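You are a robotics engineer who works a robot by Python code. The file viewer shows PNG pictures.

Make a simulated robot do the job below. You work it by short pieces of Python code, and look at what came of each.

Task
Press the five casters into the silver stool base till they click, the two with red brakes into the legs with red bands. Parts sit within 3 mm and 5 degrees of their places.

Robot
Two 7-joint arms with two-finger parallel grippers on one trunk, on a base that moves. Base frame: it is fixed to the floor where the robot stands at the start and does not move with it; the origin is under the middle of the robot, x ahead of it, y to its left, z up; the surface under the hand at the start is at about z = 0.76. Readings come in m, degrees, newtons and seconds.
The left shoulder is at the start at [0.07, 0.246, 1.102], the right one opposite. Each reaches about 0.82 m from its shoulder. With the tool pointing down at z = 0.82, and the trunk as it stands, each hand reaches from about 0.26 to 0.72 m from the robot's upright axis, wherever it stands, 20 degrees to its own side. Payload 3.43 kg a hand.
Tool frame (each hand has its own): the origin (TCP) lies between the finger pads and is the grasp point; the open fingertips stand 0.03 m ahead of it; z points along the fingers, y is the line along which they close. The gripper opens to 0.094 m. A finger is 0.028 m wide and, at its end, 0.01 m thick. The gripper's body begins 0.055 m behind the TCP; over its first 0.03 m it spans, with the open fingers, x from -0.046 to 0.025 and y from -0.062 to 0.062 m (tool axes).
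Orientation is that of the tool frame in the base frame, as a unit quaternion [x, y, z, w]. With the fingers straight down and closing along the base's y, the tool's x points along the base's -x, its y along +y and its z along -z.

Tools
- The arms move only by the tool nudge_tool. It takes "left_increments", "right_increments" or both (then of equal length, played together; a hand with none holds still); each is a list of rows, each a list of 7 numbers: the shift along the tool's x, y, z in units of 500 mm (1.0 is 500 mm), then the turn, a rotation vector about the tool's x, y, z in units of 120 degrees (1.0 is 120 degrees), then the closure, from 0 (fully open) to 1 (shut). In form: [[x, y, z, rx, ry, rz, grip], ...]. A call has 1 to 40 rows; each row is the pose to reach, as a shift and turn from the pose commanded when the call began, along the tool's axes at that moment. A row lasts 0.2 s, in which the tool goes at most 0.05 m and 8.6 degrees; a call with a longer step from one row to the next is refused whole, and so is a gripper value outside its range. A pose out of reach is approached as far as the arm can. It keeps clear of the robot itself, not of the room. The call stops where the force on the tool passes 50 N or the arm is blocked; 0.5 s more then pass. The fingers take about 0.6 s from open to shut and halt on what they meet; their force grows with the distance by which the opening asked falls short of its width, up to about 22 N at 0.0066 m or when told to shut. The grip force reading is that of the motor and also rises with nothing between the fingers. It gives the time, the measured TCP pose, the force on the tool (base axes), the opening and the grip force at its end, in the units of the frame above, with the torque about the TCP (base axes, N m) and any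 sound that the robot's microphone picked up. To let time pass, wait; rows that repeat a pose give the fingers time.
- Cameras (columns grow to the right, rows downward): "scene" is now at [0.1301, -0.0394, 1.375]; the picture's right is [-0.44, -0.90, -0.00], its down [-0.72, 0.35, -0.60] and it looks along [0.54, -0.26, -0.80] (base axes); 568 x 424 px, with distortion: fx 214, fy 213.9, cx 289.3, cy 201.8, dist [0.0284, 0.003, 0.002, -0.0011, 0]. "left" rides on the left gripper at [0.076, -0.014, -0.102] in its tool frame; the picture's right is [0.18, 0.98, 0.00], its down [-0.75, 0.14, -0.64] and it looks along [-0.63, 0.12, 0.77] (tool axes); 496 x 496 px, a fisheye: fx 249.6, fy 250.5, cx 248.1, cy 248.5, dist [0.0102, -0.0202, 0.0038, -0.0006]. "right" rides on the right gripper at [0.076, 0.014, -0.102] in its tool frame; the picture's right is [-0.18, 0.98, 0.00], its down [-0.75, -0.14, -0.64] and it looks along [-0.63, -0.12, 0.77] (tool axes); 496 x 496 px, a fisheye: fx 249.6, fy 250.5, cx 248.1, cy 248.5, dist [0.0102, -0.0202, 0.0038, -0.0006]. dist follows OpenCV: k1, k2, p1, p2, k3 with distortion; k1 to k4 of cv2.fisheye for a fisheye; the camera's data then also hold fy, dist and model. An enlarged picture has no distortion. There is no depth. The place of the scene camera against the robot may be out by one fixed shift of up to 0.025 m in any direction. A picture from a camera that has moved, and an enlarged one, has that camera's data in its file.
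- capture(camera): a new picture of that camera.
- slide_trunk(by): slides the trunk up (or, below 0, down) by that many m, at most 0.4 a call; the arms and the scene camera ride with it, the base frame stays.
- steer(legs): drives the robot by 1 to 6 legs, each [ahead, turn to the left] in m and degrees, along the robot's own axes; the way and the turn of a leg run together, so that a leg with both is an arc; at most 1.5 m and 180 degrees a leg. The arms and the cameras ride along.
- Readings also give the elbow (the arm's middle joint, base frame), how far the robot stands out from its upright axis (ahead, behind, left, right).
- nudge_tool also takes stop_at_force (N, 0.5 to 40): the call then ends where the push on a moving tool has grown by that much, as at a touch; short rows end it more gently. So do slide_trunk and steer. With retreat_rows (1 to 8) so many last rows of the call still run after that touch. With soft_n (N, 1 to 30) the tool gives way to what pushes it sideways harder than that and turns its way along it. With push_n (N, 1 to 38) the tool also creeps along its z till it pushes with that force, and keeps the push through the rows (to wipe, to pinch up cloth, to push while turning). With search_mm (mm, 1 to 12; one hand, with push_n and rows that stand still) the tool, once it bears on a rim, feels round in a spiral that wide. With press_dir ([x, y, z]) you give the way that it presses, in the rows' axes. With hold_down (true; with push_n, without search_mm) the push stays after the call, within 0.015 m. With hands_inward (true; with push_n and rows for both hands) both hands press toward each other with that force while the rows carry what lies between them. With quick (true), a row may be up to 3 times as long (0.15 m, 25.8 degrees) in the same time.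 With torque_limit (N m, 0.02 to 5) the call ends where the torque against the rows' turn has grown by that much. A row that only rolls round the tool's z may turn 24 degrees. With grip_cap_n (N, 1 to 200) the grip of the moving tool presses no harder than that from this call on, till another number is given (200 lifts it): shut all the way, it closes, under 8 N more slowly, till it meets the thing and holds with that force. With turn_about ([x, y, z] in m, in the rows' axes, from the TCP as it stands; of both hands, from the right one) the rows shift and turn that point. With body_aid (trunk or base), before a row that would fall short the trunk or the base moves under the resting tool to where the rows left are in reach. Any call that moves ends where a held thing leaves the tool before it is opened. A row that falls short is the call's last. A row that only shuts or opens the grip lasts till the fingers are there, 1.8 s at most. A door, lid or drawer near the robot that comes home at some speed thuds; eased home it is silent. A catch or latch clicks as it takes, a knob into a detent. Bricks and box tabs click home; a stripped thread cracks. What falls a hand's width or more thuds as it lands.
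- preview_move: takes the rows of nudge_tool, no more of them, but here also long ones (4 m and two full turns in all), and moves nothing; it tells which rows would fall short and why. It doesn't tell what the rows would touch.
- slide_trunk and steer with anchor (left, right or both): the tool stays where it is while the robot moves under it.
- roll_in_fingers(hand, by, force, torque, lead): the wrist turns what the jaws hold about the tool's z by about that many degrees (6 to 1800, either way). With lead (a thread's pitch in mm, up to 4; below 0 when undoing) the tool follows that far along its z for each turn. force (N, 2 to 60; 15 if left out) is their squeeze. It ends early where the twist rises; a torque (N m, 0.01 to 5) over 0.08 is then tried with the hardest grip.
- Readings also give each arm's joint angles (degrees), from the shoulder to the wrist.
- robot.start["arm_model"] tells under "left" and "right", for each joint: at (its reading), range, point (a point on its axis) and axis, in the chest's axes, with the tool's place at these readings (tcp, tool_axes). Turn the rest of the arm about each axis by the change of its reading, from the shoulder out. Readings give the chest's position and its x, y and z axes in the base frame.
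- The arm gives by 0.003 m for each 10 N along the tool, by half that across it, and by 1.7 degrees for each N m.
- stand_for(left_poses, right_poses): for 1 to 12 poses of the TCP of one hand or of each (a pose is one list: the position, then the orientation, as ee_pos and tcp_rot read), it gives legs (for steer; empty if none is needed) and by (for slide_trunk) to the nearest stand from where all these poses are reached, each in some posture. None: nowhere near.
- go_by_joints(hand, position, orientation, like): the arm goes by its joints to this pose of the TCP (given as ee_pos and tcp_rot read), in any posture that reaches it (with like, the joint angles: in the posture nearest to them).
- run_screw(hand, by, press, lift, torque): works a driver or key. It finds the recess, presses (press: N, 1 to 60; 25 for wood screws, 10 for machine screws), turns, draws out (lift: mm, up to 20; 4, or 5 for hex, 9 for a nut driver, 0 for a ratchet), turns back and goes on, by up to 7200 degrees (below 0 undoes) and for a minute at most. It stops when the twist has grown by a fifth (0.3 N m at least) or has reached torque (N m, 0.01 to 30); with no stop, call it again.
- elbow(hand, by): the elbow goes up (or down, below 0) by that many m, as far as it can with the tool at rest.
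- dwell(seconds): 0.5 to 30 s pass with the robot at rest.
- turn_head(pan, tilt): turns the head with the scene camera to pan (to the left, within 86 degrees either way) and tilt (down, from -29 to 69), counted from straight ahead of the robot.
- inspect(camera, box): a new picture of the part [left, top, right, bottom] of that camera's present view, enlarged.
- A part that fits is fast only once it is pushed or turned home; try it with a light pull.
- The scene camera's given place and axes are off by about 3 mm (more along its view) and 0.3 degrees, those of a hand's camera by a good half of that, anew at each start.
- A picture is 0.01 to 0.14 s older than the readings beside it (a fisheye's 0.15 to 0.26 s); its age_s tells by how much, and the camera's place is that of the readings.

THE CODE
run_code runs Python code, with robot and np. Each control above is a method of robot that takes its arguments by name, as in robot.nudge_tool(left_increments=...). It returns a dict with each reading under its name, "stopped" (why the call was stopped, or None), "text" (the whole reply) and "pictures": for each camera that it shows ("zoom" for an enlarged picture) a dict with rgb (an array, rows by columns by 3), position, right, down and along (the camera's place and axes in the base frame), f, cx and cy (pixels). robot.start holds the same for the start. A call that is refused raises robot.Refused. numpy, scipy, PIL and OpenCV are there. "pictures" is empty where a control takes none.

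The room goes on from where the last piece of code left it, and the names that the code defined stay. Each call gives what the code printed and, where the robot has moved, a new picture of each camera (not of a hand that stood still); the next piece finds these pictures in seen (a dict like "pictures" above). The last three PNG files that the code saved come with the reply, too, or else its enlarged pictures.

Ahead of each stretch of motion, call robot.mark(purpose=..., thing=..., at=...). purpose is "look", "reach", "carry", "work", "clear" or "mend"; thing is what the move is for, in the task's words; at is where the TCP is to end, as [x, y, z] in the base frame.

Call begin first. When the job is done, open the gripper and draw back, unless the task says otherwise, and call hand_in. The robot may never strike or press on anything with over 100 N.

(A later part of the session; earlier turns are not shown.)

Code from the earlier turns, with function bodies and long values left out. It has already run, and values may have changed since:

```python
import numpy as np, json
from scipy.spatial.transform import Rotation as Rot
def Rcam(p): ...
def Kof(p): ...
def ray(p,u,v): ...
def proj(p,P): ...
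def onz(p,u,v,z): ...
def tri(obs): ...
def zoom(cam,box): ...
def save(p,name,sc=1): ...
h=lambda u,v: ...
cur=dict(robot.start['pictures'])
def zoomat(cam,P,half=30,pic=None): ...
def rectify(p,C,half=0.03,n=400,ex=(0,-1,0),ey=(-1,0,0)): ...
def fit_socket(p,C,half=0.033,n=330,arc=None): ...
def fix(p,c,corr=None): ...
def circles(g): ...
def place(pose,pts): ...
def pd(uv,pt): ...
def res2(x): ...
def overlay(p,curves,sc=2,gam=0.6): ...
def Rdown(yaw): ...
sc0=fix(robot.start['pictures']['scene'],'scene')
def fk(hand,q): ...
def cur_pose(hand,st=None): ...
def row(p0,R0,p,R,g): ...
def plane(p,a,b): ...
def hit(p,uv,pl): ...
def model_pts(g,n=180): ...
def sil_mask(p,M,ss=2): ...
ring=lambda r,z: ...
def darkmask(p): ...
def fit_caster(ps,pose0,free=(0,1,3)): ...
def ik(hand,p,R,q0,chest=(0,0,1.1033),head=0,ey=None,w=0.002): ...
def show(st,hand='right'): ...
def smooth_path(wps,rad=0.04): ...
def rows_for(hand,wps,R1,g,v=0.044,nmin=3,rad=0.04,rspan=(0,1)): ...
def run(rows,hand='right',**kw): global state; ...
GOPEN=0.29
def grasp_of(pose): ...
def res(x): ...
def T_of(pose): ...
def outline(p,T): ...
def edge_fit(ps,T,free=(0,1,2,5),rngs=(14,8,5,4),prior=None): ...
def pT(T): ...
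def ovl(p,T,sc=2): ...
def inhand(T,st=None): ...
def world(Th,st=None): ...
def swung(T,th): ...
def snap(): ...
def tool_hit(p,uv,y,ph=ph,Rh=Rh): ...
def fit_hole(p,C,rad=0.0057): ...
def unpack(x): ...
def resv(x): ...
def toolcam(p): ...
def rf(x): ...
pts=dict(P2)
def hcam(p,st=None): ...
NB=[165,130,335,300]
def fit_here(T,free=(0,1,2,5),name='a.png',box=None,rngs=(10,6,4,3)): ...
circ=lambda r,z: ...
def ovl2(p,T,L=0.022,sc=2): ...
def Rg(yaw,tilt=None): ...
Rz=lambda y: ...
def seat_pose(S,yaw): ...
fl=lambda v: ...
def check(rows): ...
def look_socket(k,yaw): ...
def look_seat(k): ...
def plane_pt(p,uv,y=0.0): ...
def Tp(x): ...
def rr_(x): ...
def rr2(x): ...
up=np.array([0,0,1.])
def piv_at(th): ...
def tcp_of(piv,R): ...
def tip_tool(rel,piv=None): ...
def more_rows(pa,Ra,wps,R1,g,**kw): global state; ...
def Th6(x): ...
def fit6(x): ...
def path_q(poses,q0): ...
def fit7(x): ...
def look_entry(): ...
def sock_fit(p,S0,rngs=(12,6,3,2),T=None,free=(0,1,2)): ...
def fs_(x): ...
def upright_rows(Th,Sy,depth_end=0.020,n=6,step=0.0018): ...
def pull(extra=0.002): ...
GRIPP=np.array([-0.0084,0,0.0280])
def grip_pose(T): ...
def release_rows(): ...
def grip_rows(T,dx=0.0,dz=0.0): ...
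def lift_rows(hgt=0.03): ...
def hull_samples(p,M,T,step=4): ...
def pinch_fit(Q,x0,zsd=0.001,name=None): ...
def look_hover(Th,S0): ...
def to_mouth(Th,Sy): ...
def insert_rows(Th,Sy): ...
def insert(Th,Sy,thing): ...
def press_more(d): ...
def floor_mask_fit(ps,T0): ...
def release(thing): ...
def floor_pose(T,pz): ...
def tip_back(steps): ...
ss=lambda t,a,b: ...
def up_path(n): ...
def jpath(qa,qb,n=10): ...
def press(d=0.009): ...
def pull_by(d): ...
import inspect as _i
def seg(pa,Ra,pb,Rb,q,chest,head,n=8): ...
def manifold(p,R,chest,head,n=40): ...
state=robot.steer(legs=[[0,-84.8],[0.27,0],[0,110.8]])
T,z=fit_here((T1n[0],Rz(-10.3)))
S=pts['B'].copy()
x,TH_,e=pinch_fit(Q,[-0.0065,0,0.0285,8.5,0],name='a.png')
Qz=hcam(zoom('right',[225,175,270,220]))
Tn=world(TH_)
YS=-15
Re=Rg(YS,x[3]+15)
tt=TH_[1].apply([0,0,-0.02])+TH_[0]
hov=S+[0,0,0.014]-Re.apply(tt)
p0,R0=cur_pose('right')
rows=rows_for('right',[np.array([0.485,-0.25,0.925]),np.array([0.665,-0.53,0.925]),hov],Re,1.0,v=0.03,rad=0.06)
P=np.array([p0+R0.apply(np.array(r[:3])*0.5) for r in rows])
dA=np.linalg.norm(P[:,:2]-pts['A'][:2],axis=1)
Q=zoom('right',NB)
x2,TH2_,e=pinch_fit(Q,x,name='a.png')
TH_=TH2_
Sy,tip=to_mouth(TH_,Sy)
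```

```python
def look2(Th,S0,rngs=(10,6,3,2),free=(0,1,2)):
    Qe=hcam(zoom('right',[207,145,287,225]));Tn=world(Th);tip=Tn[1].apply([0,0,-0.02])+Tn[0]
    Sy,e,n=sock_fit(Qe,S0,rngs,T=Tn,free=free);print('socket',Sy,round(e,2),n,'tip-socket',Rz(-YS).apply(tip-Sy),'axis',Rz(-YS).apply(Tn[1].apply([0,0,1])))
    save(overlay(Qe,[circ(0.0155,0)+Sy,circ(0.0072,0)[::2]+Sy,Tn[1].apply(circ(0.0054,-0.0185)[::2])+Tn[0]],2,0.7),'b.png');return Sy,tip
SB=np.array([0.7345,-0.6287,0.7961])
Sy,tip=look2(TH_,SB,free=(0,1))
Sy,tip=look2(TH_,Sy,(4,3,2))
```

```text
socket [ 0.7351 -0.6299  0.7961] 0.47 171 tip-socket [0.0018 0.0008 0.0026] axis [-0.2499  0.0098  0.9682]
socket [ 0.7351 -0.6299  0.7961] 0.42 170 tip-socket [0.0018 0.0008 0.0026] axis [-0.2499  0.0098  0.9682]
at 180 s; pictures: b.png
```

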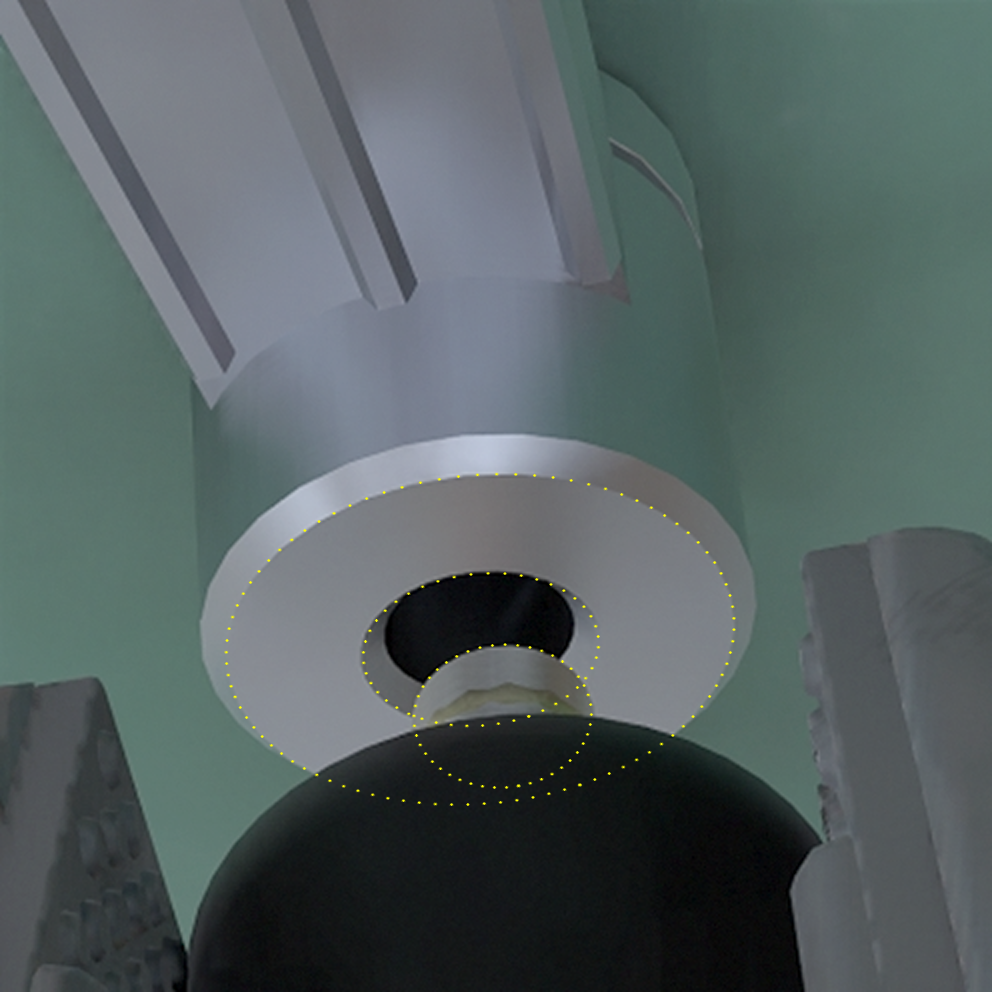

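```python
p0,R0=cur_pose('right');d=Sy+Rz(YS).apply([0.0006,0,0.0002])-tip;print('move',Rz(-YS).apply(d))
rows=rows_for('right',[p0+d*[1,1,0.5],p0+d],R0,1.0,v=0.0045,rad=0.001)
run(rows)
Sy,tip=look2(TH_,Sy,free=(0,1))
```

```text
move [-0.0012 -0.0008 -0.0024]
{'stopped': None, 'time_s': 180.9, 'right_ee_pos': [0.7093, -0.6227, 0.8437], 'right_tcp_rot': [0.124, 0.971, -0.024, 0.203], 'right_force': [0.1, 0.2, -1.8], 'right_torque': [0.04, 0.02, -0.01], 'right_width': 0.0348, 'right_grip_force': 21.9, 'right_joint angles': [154.3, 48.5, -27.3, 96.9, -57.8, -23.2, 50.6], 'right_elbow': [0.402, -0.6162, 1.2569], "right joints allow a turn about the tool's z of": [220.0, -230.0], 'chest position': [0.0348, -0.2708, 1.1045]}
socket [ 0.7337 -0.6298  0.7961] 0.48 157 tip-socket [0.001  0.0005 0.0003] axis [-0.25    0.0097  0.9682]
at 181 s; pictures: scene, b.png
```

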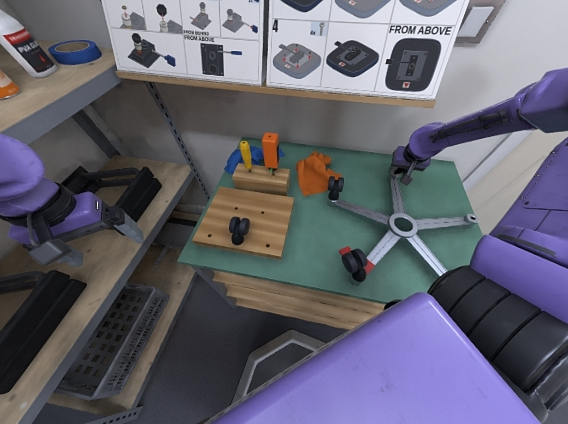

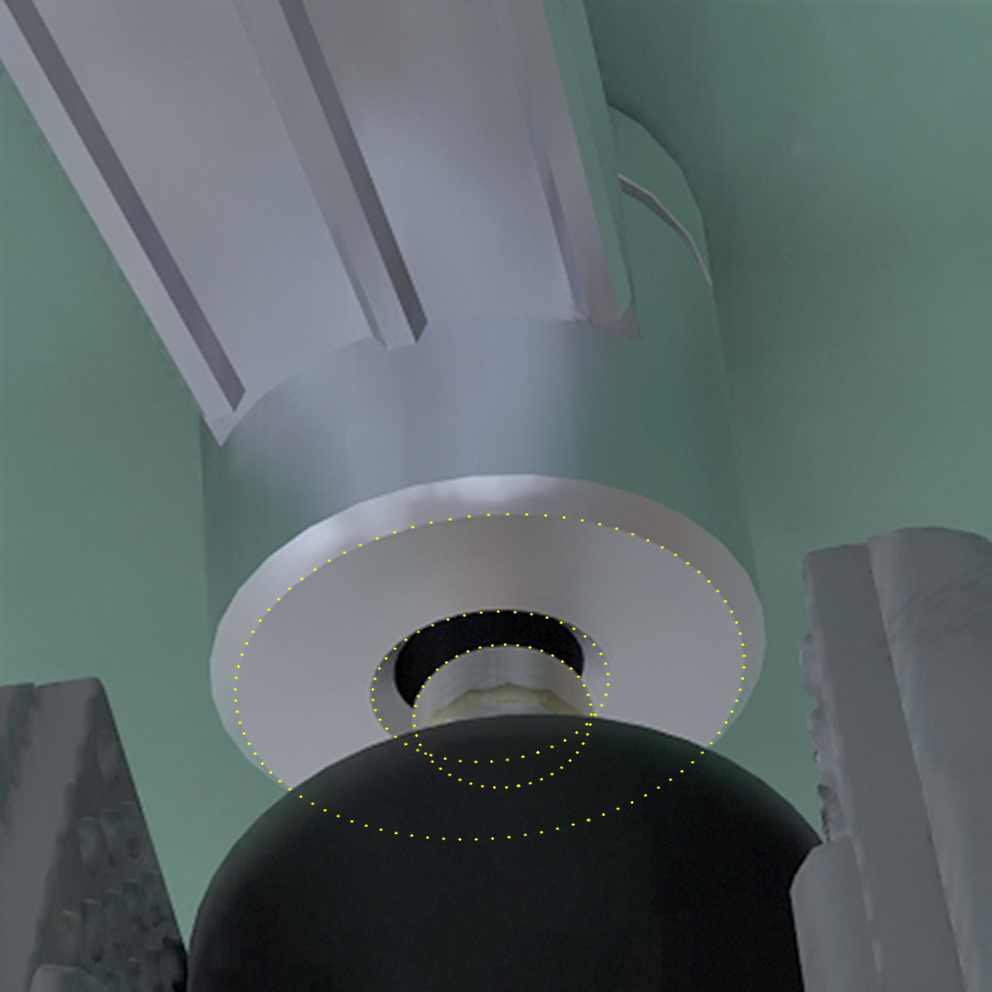

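```python
pe=insert(TH_,Sy,'plain caster')
```

```text
every row is in reach 15
{'stopped': None, 'time_s': 184.5, 'right_ee_pos': [0.7212, -0.6255, 0.8289], 'right_tcp_rot': [0.13, 0.988, -0.005, 0.084], 'right_force': [3.9, -0.5, -0.5], 'right_torque': [0.02, -0.07, 0.03], 'right_width': 0.0348, 'right_grip_force': 22.0, 'right_joint angles': [146.6, 60.2, -11.4, 80.7, -40.7, -50.7, 40.8], 'right_elbow': [0.4104, -0.6413, 1.2013], "right joints allow a turn about the tool's z of": [190.0, -230.0], 'chest position': [0.0352, -0.2708, 1.1046]}
from seat [0.0008 0.0012 0.0005]
at 185 s; pictures: scene, right, a.png
```

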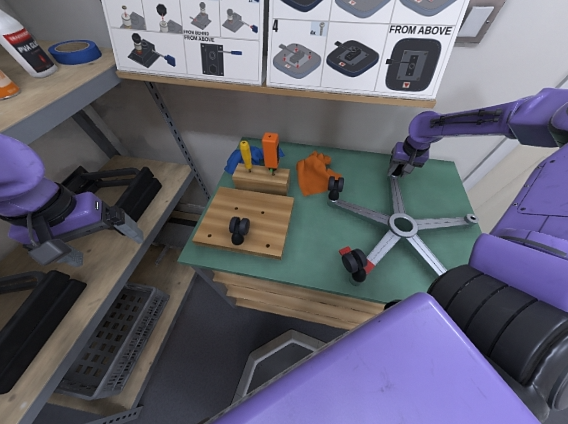

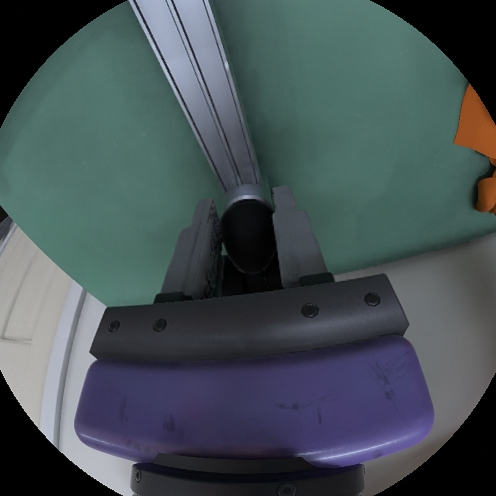

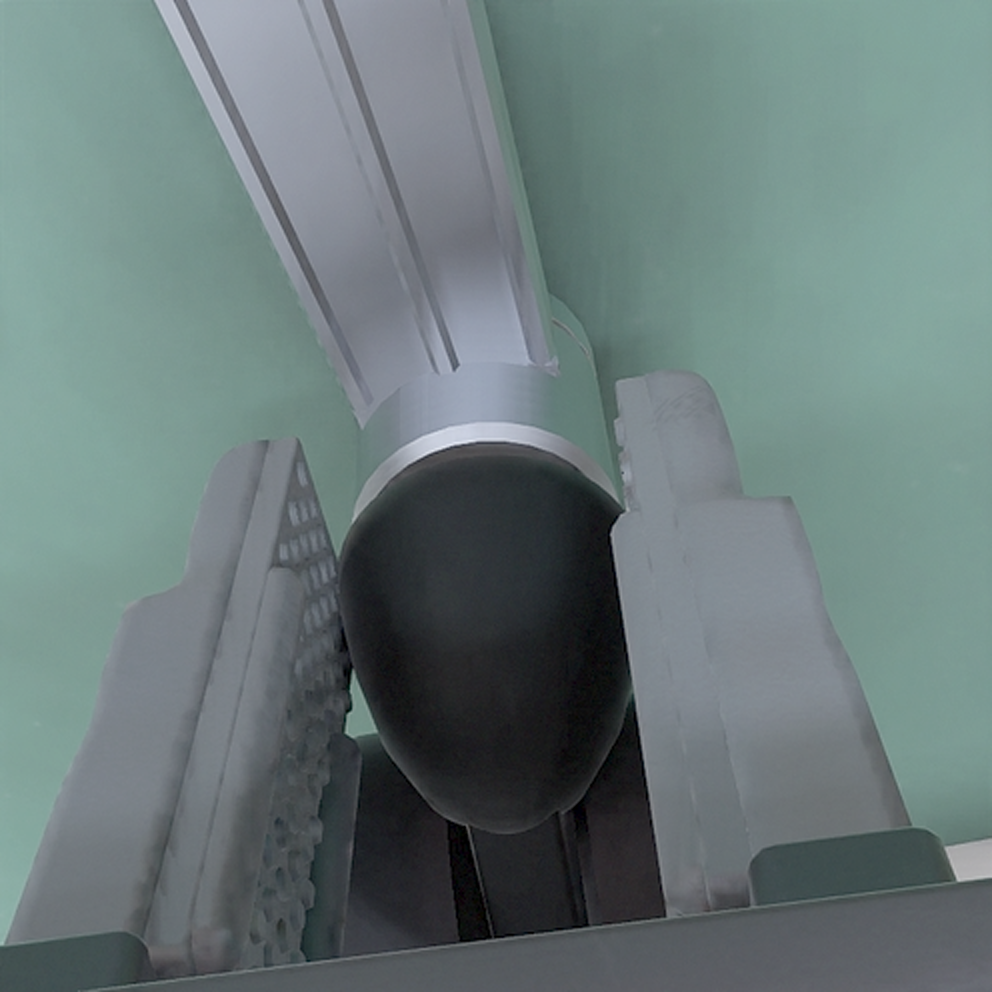

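```python
press(0.0105)
```

```text
{'stopped': None, 'time_s': 186.1, 'left_mean force': [-0.06, -0.13, -0.03], 'right_ee_pos': [0.7212, -0.6269, 0.8271], 'right_tcp_rot': [0.13, 0.987, -0.007, 0.09], 'right_force': [0.4, -2.7, 16.3], 'right_mean force': [0.22, -2.65, 15.24], 'right_torque': [-0.14, -0.19, -0.04], 'right_width': 0.0348, 'right_grip_force': 22.0, 'right_joint angles': [145.1, 60.1, -10.8, 80.4, -41.1, -49.6, 40.8], 'right_elbow': [0.4146, -0.6411, 1.2014], "right joints allow a turn about the tool's z of": [190.0, -220.0], 'chest position': [0.0319, -0.2715, 1.1045]}
from seat [ 0.0008 -0.0002 -0.0013] heard None
at 186 s; pictures: scene
```

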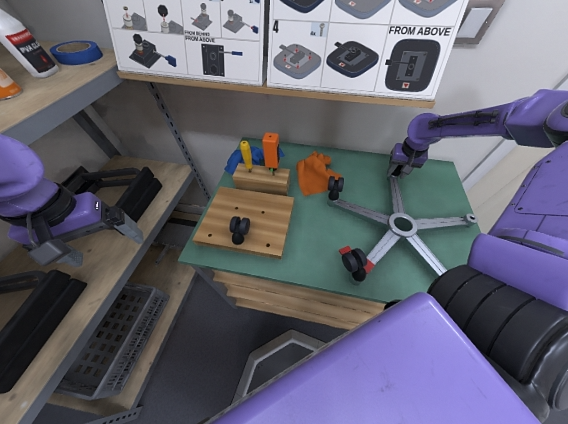

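```python
press_more(0.003);print(state.get('heard'))
save(overlay(zoom('right',NB),[],2,0.6),'a.png')
```

```text
{'stopped': None, 'time_s': 187.1, 'left_mean force': [0.17, -0.3, 0.18], 'right_ee_pos': [0.7204, -0.6254, 0.8256], 'right_tcp_rot': [0.13, 0.987, -0.007, 0.092], 'right_force': [-0.3, -1.7, 19.6], 'right_mean force': [0.06, -2.36, 18.7], 'right_torque': [-0.13, -0.24, -0.02], 'right_width': 0.0348, 'right_grip_force': 21.8, 'right_joint angles': [144.8, 60.2, -10.7, 80.2, -41.2, -49.2, 40.6], 'right_elbow': [0.4123, -0.6399, 1.2027], "right joints allow a turn about the tool's z of": [190.0, -220.0], 'chest position': [0.0314, -0.2711, 1.1045], 'heard': 'snap'}
from seat [ 0.      0.0013 -0.0028]
snap
at 187 s; pictures: scene, a.png
```

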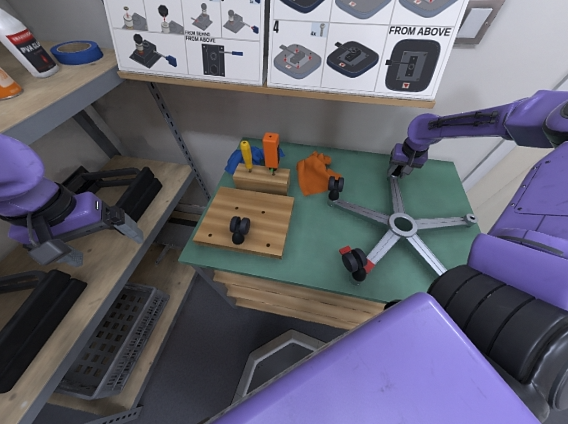

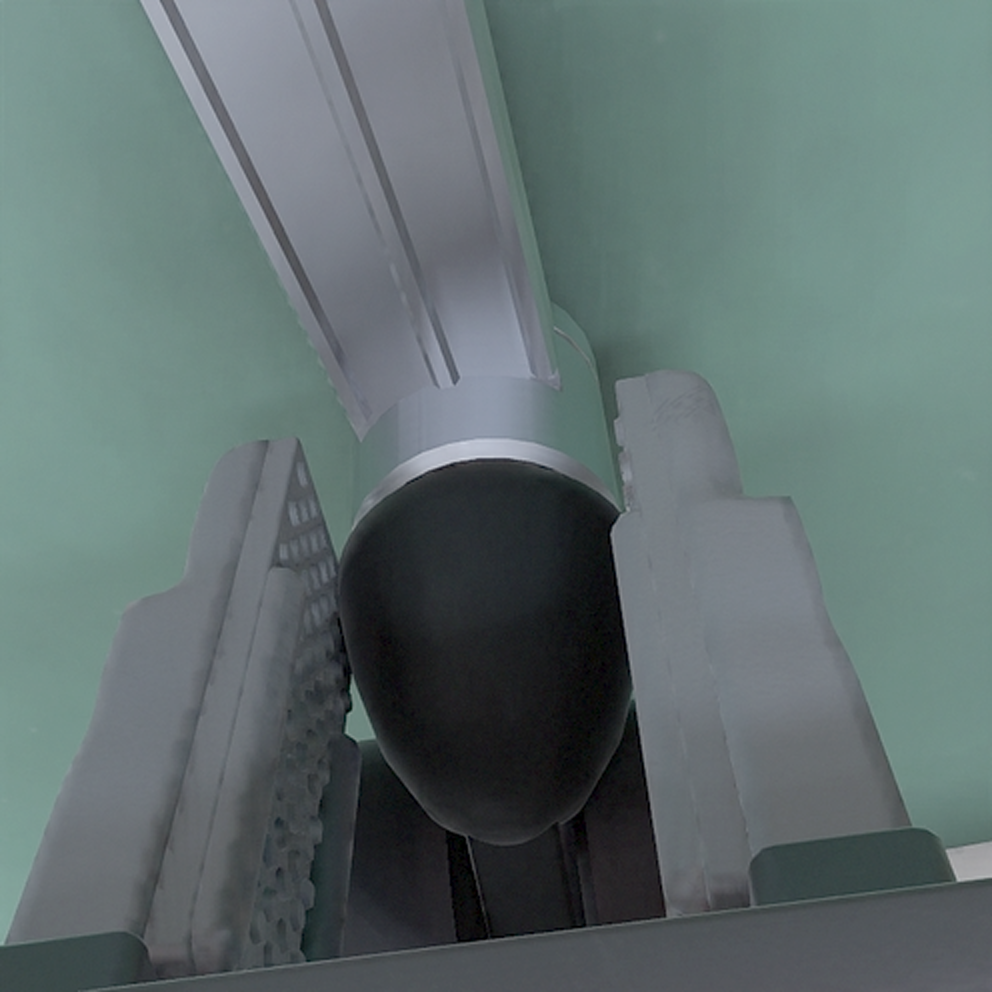

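```python
pull_by(0.0135)
save(overlay(zoom('right',NB),[],2,0.6),'a.png')
```

```text
{'stopped': None, 'time_s': 188.2, 'left_mean force': [0.09, -0.15, 0.07], 'right_ee_pos': [0.7209, -0.6256, 0.8259], 'right_tcp_rot': [0.13, 0.988, -0.006, 0.081], 'right_force': [1.5, 2.7, -5.9], 'right_mean force': [2.35, 3.24, -4.17], 'right_torque': [-0.05, 0.05, 0.04], 'right_width': 0.0348, 'right_grip_force': 22.1, 'right_joint angles': [146.0, 61.1, -10.3, 80.2, -41.5, -51.6, 41.4], 'right_elbow': [0.4108, -0.6457, 1.1996], "right joints allow a turn about the tool's z of": [190.0, -230.0], 'chest position': [0.0345, -0.2707, 1.1047]}
rose [ 0.0005 -0.0002  0.0003]
at 188 s; pictures: scene, left, a.png
```

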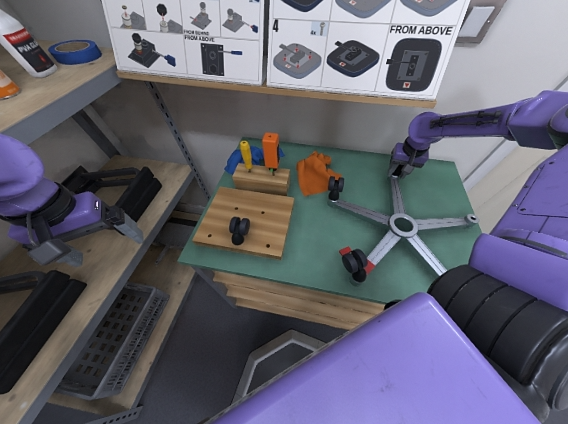

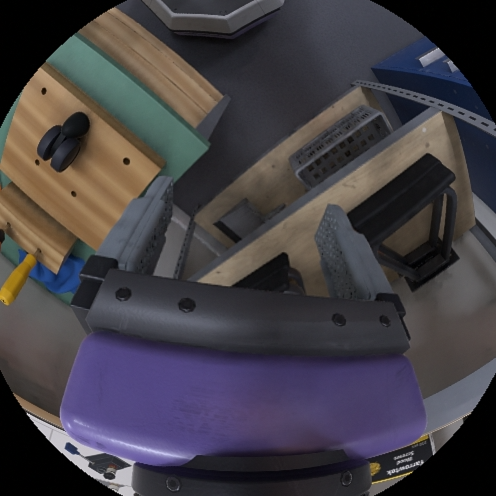

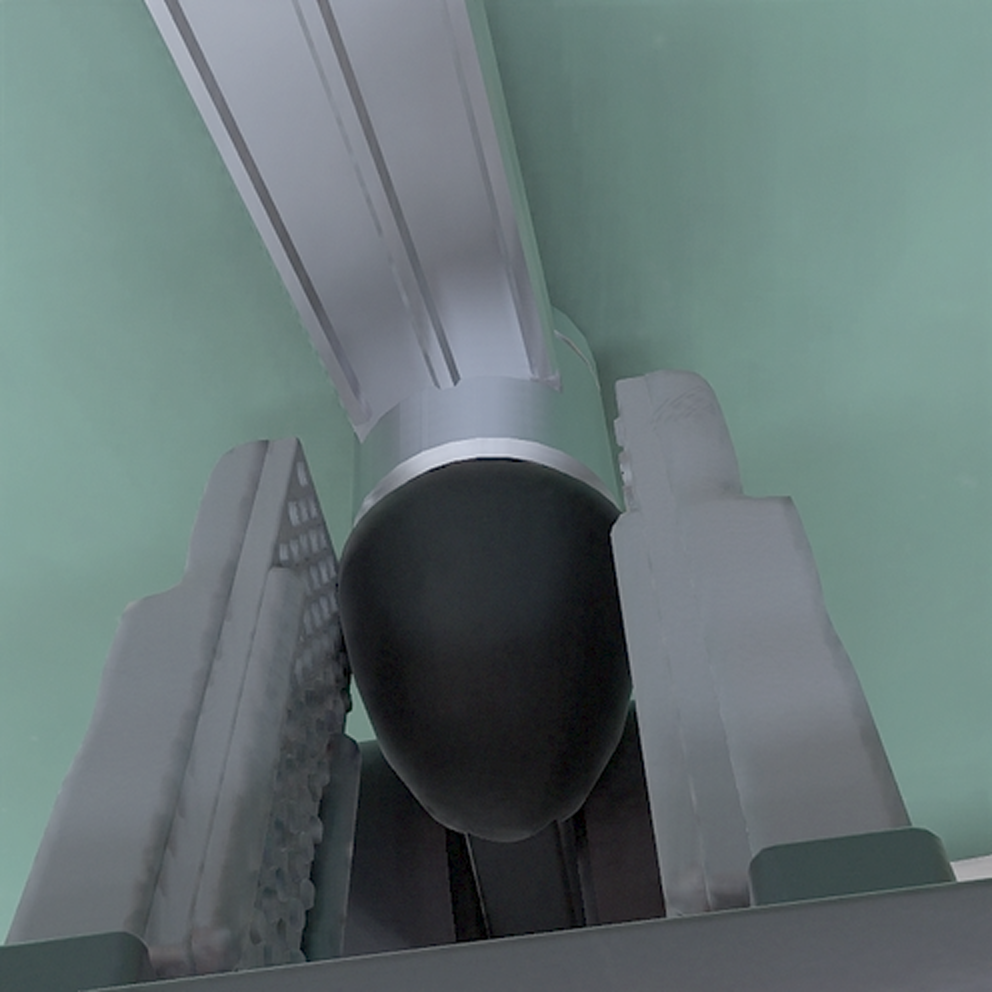

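```python
release('plain caster')
pc2=np.array([0.4590,-0.0915,0.7875])
g,Rr=grip_pose((pc2,Rz(-10.3)))
p0,R0=cur_pose('right')
robot.mark(purpose='reach',thing='last plain caster',at=fl(g))
rows=rows_for('right',[p0+[-0.008,0.002,0.095],g+up*0.095,g+up*0.02],Rr,GOPEN,v=0.044,rad=0.035,rspan=(0.15,0.85));check(rows);run(rows)
T,z=fit_here((pc2,Rz(-10.3)))
g,rows=grip_rows(T);print(g)
```

```text
{'stopped': None, 'time_s': 190.1, 'right_ee_pos': [0.72, -0.6277, 0.8268], 'right_tcp_rot': [0.13, 0.988, -0.006, 0.081], 'right_force': [-0.4, 0.0, -0.3], 'right_torque': [0.01, 0.0, -0.01], 'right_width': 0.0668, 'right_grip_force': 0.1, 'right_joint angles': [146.1, 61.1, -10.5, 80.2, -41.3, -51.6, 41.2], 'right_elbow': [0.4123, -0.6467, 1.2019], "right joints allow a turn about the tool's z of": [190.0, -220.0], 'chest position': [0.0339, -0.2724, 1.1047]}
every row is in reach 26
{'stopped': 'stopped in row 5 (right hand): the arm was blocked (hand on something outside); the commanded pose is now the measured one', 'time_s': 192.2, 'right_ee_pos': [0.7068, -0.6386, 0.8379], 'right_tcp_rot': [0.133, 0.989, -0.009, 0.069], 'right_force': [-0.5, -0.2, -0.3], 'right_torque': [0.01, -0.02, 0.0], 'right_width': 0.0668, 'right_grip_force': 0.0, 'right_joint angles': [152.2, 60.3, -16.4, 82.4, -39.6, -53.4, 40.5], 'right_elbow': [0.4029, -0.6501, 1.2099], "right joints allow a turn about the tool's z of": [190.0, -230.0], 'the right wrist leant on something, up to 50 N': '', 'chest position': [0.0355, -0.2729, 1.1054], 'hardest press of base, trunk or arm so far': '48 N', 'stops so far': 1, 'stopped in row 5 (right hand)': 'the arm was blocked (hand on something outside); the commanded pose is now the measured one'}
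Traceback (most recent call last):
  File "code102", line 7, in <module>
    T,z=fit_here((pc2,Rz(-10.3)))
        ~~~~~~~~^^^^^^^^^^^^^^^^^
  File "code24", line 9, in fit_here
    z=hcam(zoom('right',box or NB));T,e=edge_fit([z],T,free,rngs);Th=inhand(T)
                                        ~~~~~~~~^^^^^^^^^^^^^^^^^
  File "code14", line 50, in edge_fit
    M,U,N=outline(p,T);s=np.arange(-rg,rg+.01,0.25);Q=U[:,None]+s[None,:,None]*N[:,None]
    ^^^^^
ValueError: not enough values to unpack (expected 3, got 0)
at 192 s; hardest press of base, trunk or arm so far: 48 N; pictures: scene, right, 423_zoom.png
```

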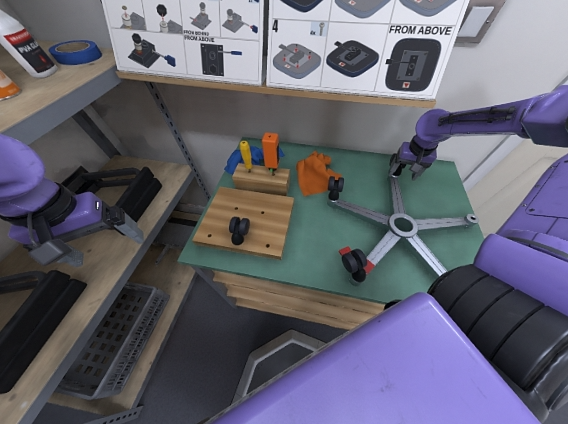

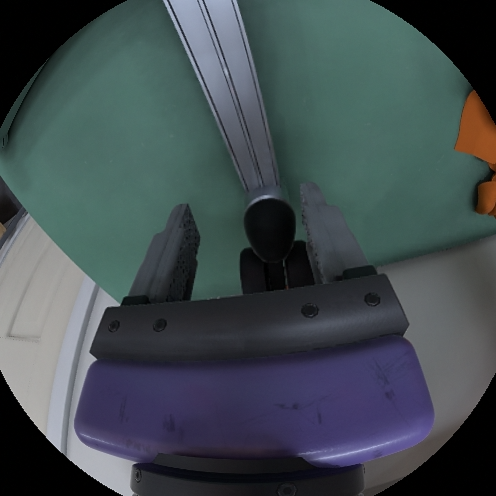

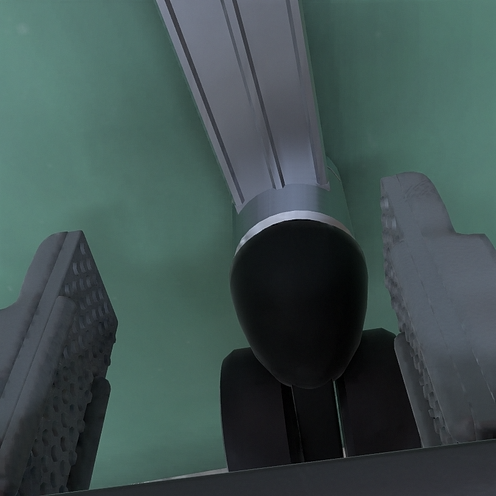

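```python
snap()
print(state['text'])
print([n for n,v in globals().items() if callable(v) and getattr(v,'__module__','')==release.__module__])
print(sc0['position'],cur['scene']['position'])
Za=zoom('scene',[370,60,490,180]);save(Za,'a.png',2)
save(sc0,'b.png',2);save(cur['scene'],'c.png',2)
t,M,P,_=fk('right',state['right_joint angles']);print(Rz(26.7).apply(P)+state['chest position'])
```

```text
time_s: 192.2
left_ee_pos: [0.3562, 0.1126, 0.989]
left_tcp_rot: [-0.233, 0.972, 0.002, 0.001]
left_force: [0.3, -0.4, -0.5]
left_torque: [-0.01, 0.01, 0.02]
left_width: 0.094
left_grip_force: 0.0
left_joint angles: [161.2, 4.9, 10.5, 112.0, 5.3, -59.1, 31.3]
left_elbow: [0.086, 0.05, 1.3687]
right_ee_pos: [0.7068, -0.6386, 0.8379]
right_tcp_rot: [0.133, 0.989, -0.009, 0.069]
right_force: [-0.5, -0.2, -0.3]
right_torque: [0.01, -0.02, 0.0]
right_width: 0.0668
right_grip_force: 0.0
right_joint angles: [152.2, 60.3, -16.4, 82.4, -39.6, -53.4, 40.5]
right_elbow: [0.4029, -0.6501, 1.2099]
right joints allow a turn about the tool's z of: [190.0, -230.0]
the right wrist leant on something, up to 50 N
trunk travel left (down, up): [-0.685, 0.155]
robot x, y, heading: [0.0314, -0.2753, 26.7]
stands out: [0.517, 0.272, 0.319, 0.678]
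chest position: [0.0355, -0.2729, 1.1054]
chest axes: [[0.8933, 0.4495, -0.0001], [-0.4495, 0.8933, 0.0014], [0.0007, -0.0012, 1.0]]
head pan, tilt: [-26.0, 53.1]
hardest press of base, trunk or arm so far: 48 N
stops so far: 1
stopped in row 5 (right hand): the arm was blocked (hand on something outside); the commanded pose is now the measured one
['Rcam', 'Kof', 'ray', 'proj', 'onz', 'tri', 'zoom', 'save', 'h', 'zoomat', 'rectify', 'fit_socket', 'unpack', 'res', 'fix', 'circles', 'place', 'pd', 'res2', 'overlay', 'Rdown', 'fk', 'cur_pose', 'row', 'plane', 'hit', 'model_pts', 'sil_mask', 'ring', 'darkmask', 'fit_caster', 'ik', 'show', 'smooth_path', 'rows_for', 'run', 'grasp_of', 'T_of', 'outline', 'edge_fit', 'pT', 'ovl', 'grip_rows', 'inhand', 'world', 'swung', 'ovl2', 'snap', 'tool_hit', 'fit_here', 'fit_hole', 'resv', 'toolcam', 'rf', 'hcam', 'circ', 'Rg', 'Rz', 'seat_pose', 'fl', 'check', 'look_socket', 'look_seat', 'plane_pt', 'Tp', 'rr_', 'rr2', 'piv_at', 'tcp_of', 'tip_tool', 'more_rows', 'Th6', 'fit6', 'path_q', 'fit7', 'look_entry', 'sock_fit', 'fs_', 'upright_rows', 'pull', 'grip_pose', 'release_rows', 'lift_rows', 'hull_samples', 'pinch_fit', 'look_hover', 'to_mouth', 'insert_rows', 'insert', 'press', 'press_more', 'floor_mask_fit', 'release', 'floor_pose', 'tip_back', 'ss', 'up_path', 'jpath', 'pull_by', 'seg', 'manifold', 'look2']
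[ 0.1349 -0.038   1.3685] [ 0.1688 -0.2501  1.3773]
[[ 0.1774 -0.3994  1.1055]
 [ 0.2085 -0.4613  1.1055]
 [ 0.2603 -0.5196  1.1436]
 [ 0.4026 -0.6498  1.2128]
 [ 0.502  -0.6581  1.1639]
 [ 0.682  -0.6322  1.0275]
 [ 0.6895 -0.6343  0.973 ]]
at 192 s; hardest press of base, trunk or arm so far: 48 N; pictures: a.png, b.png, c.png
```

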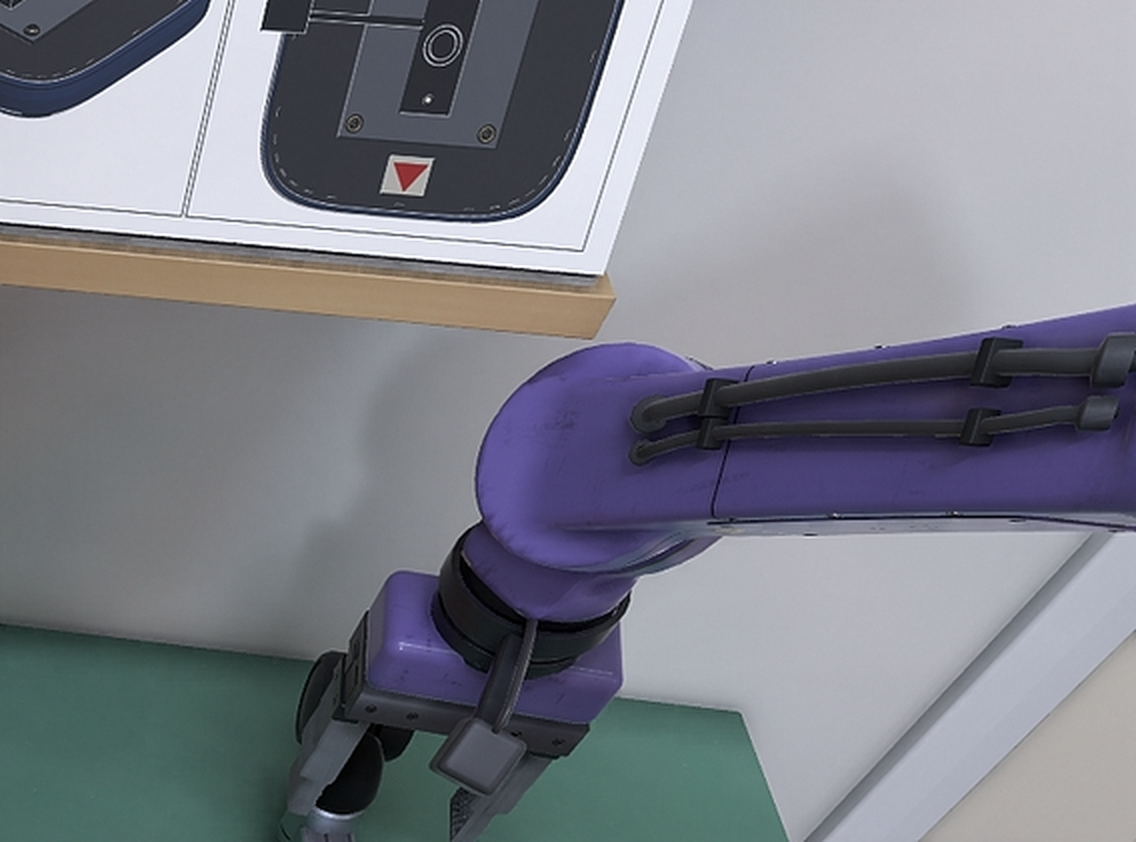

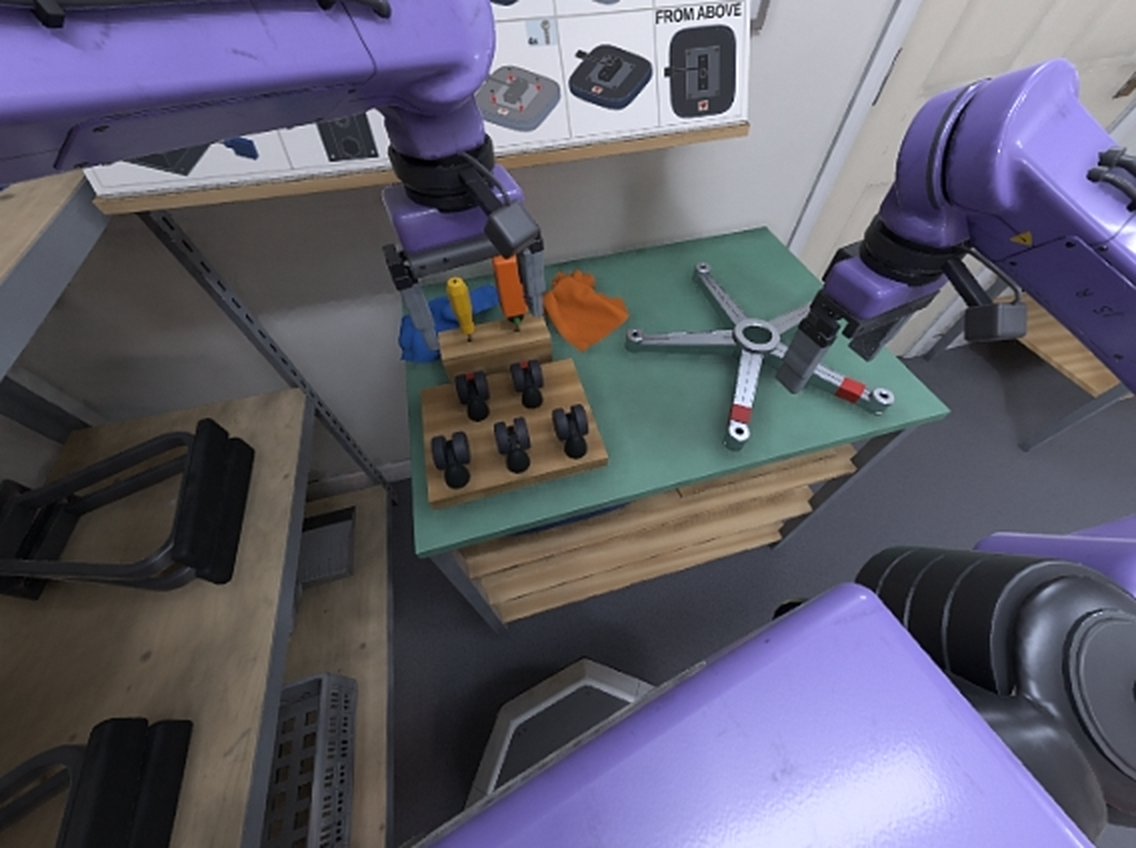

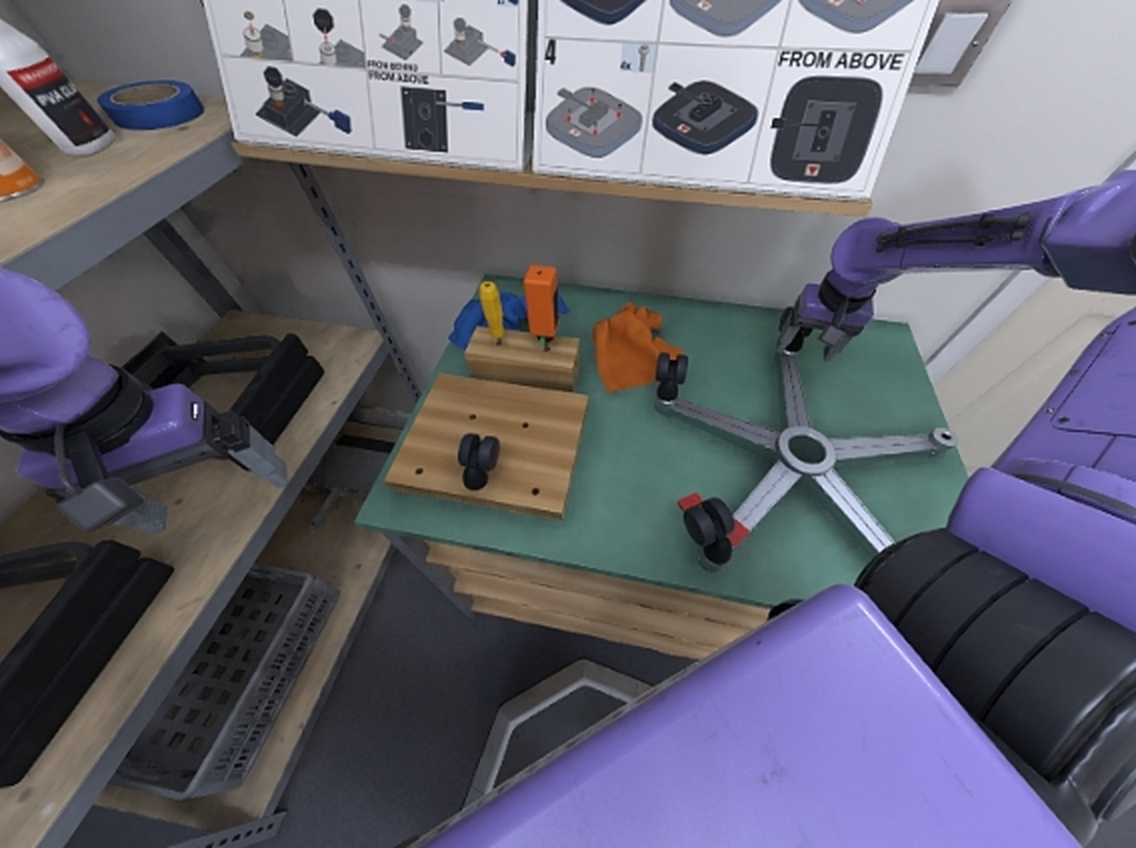

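```python
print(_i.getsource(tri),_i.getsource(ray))
def tri2(a,ua,b,ub):
    A=np.zeros((3,3));B=np.zeros(3)
    for p,u in ((a,ua),(b,ub)):
        d=np.ravel(ray(p,u));d/=np.linalg.norm(d);M=np.eye(3)-np.outer(d,d);A+=M;B+=M@np.array(p['position'])
    return np.linalg.solve(A,B)
s0=fix(sc0,'scene');s1=fix(cur['scene'],'scene')
try:
    LR=tri2(s0,(373.5,67),s1,(433.5,107.5));LL=tri2(s0,(52,107),s1,(118.5,77.5));print(LR,LL)
except Exception as ex: print(ex)
```

```text
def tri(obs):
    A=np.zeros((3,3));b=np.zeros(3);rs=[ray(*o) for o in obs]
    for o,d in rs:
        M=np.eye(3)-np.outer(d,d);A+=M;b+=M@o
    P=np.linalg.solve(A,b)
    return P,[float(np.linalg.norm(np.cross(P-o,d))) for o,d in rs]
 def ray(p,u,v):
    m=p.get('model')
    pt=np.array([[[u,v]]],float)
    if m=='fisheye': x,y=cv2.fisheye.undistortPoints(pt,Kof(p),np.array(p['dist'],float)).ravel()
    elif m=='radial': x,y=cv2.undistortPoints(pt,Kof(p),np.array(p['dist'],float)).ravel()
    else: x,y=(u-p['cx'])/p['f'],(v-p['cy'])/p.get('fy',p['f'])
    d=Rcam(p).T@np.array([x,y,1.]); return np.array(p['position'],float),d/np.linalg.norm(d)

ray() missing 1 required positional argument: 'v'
at 192 s; hardest press of base, trunk or arm so far: 48 N; pictures: none, as the robot has not moved
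```

```python
LR,e1=tri([(s0,373.5,67),(s1,433.5,107.5)]);LL,e2=tri([(s0,52,107),(s1,118.5,77.5)]);print(LR,e1,LL,e2)
nL=Rz(-10.2).apply([1,0,0]);print('front plane',LR@nL,LL@nL)
def wrist(p,R): return p+R.apply([0,0,-0.19])
p0,R0=cur_pose('right');w=wrist(p0,R0);print(w,w@nL)
w=wrist(np.array([0.72,-0.6277,0.8268]),Rot.from_quat([0.13,0.988,-0.006,0.081]));print(w,w@nL)
TB,z=fit_here((np.array([0.7345,-0.6295,0.793]),Rz(-15)))
```

```text
[ 0.7117 -0.6156  1.0587] [0.0025104608351643872, 0.0025104608351642754] [0.8261 0.2498 1.0794] [0.0017339125225557357, 0.0017339125225560375]
front plane 0.809483237768408 0.768826604231617
[ 0.6813 -0.6317  1.0261] 0.7824423168278373
[ 0.6899 -0.6214  1.0143] 0.7890200897363961
fit [ 0.7275 -0.6294  0.7997] rpy [  0.     0.   -15.23] 0.76 | in hand [-0.012   0.0143  0.0402] [-0.02  7.98  0.09]
at 192 s; hardest press of base, trunk or arm so far: 48 N; pictures: a.png
```

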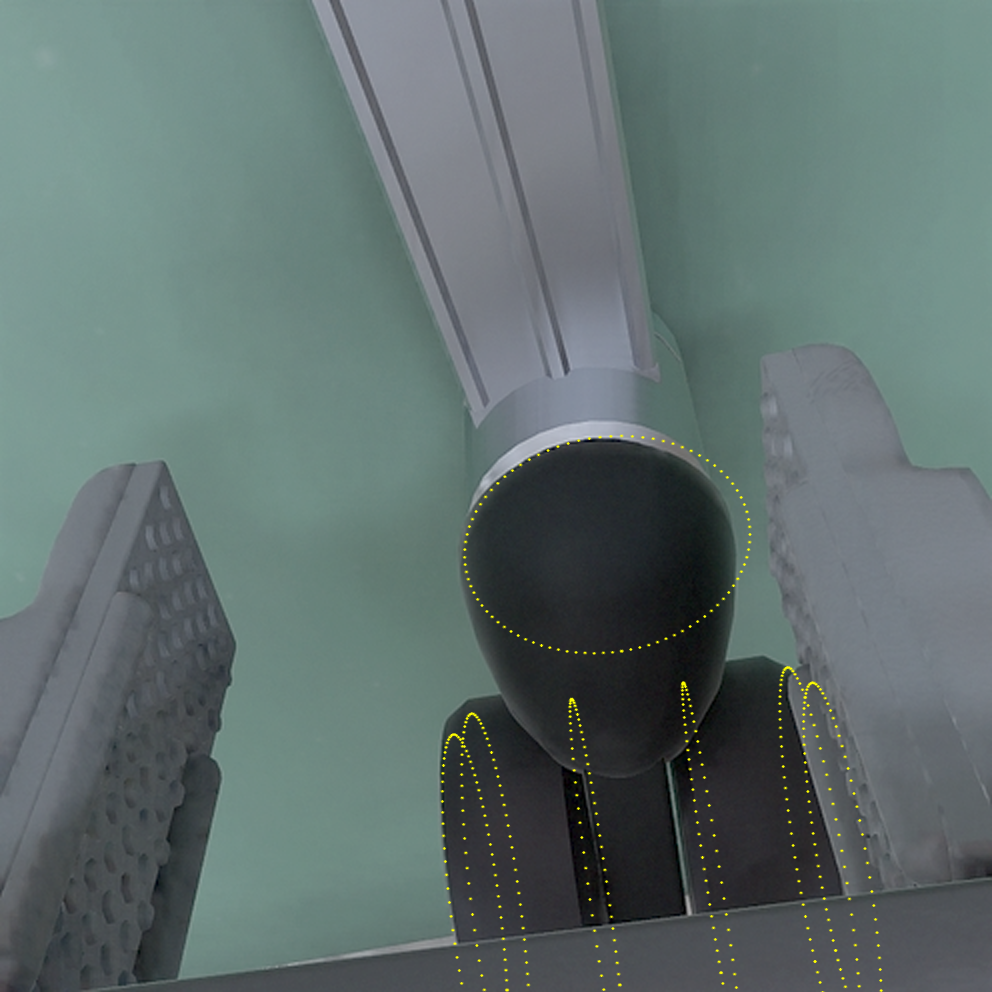

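```python
g,Rr=grip_pose((pc2,Rz(-10.3)))
p0,R0=cur_pose('right')
w1=p0+Rz(-15).apply([-0.065,0,0.016])
robot.mark(purpose='mend',thing='draw the hand back from under the ledge',at=fl(w1))
rows=rows_for('right',[w1],R0,GOPEN,v=0.025);check(rows);run(rows)
assert not state['stopped']
robot.mark(purpose='reach',thing='last plain caster',at=fl(g))
rows=rows_for('right',[np.array([0.57,-0.53,0.915]),g+up*0.095,g+up*0.02],Rr,GOPEN,v=0.044,rad=0.04,rspan=(0.15,0.85));check(rows);run(rows)
assert not state['stopped']
T,z=fit_here((pc2,Rz(-10.3)))
g,rows=grip_rows(T);print(g)
```

```text
every row is in reach 5
{'stopped': None, 'time_s': 193.8, 'right_ee_pos': [0.6424, -0.6217, 0.8533], 'right_tcp_rot': [0.135, 0.988, -0.01, 0.069], 'right_force': [0.8, -0.9, 0.1], 'right_torque': [0.01, -0.01, -0.01], 'right_width': 0.0668, 'right_grip_force': 0.1, 'right_joint angles': [161.8, 45.7, -33.4, 101.1, -31.9, -39.4, 35.2], 'right_elbow': [0.3795, -0.6192, 1.2795], "right joints allow a turn about the tool's z of": [200.0, -210.0], 'chest position': [0.0342, -0.2718, 1.1045], 'hardest press of base, trunk or arm so far': '48 N', 'stops so far': 1}
every row is in reach 23
{'stopped': None, 'time_s': 198.9, 'right_ee_pos': [0.4474, -0.0907, 0.8413], 'right_tcp_rot': [0.087, 0.995, -0.006, 0.052], 'right_force': [0.4, 0.0, -0.2], 'right_torque': [-0.01, -0.01, -0.04], 'right_width': 0.0668, 'right_grip_force': 0.0, 'right_joint angles': [136.5, -14.3, 29.6, 102.0, -18.6, -40.5, 102.1], 'right_elbow': [0.3574, -0.2904, 1.2903], "right joints allow a turn about the tool's z of": [10.0, -320.0], 'chest position': [0.0329, -0.2713, 1.106], 'hardest press of base, trunk or arm so far': '48 N', 'stops so far': 1}
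fit [ 0.4606 -0.0921  0.7873] rpy [  0.     0.   -10.45] 0.63 | in hand [-0.0075  0.001   0.0551] [ 0.12  6.   -0.45]
[ 0.4497 -0.0902  0.821 ]
at 199 s; hardest press of base, trunk or arm so far: 48 N; pictures: scene, right, a.png
```

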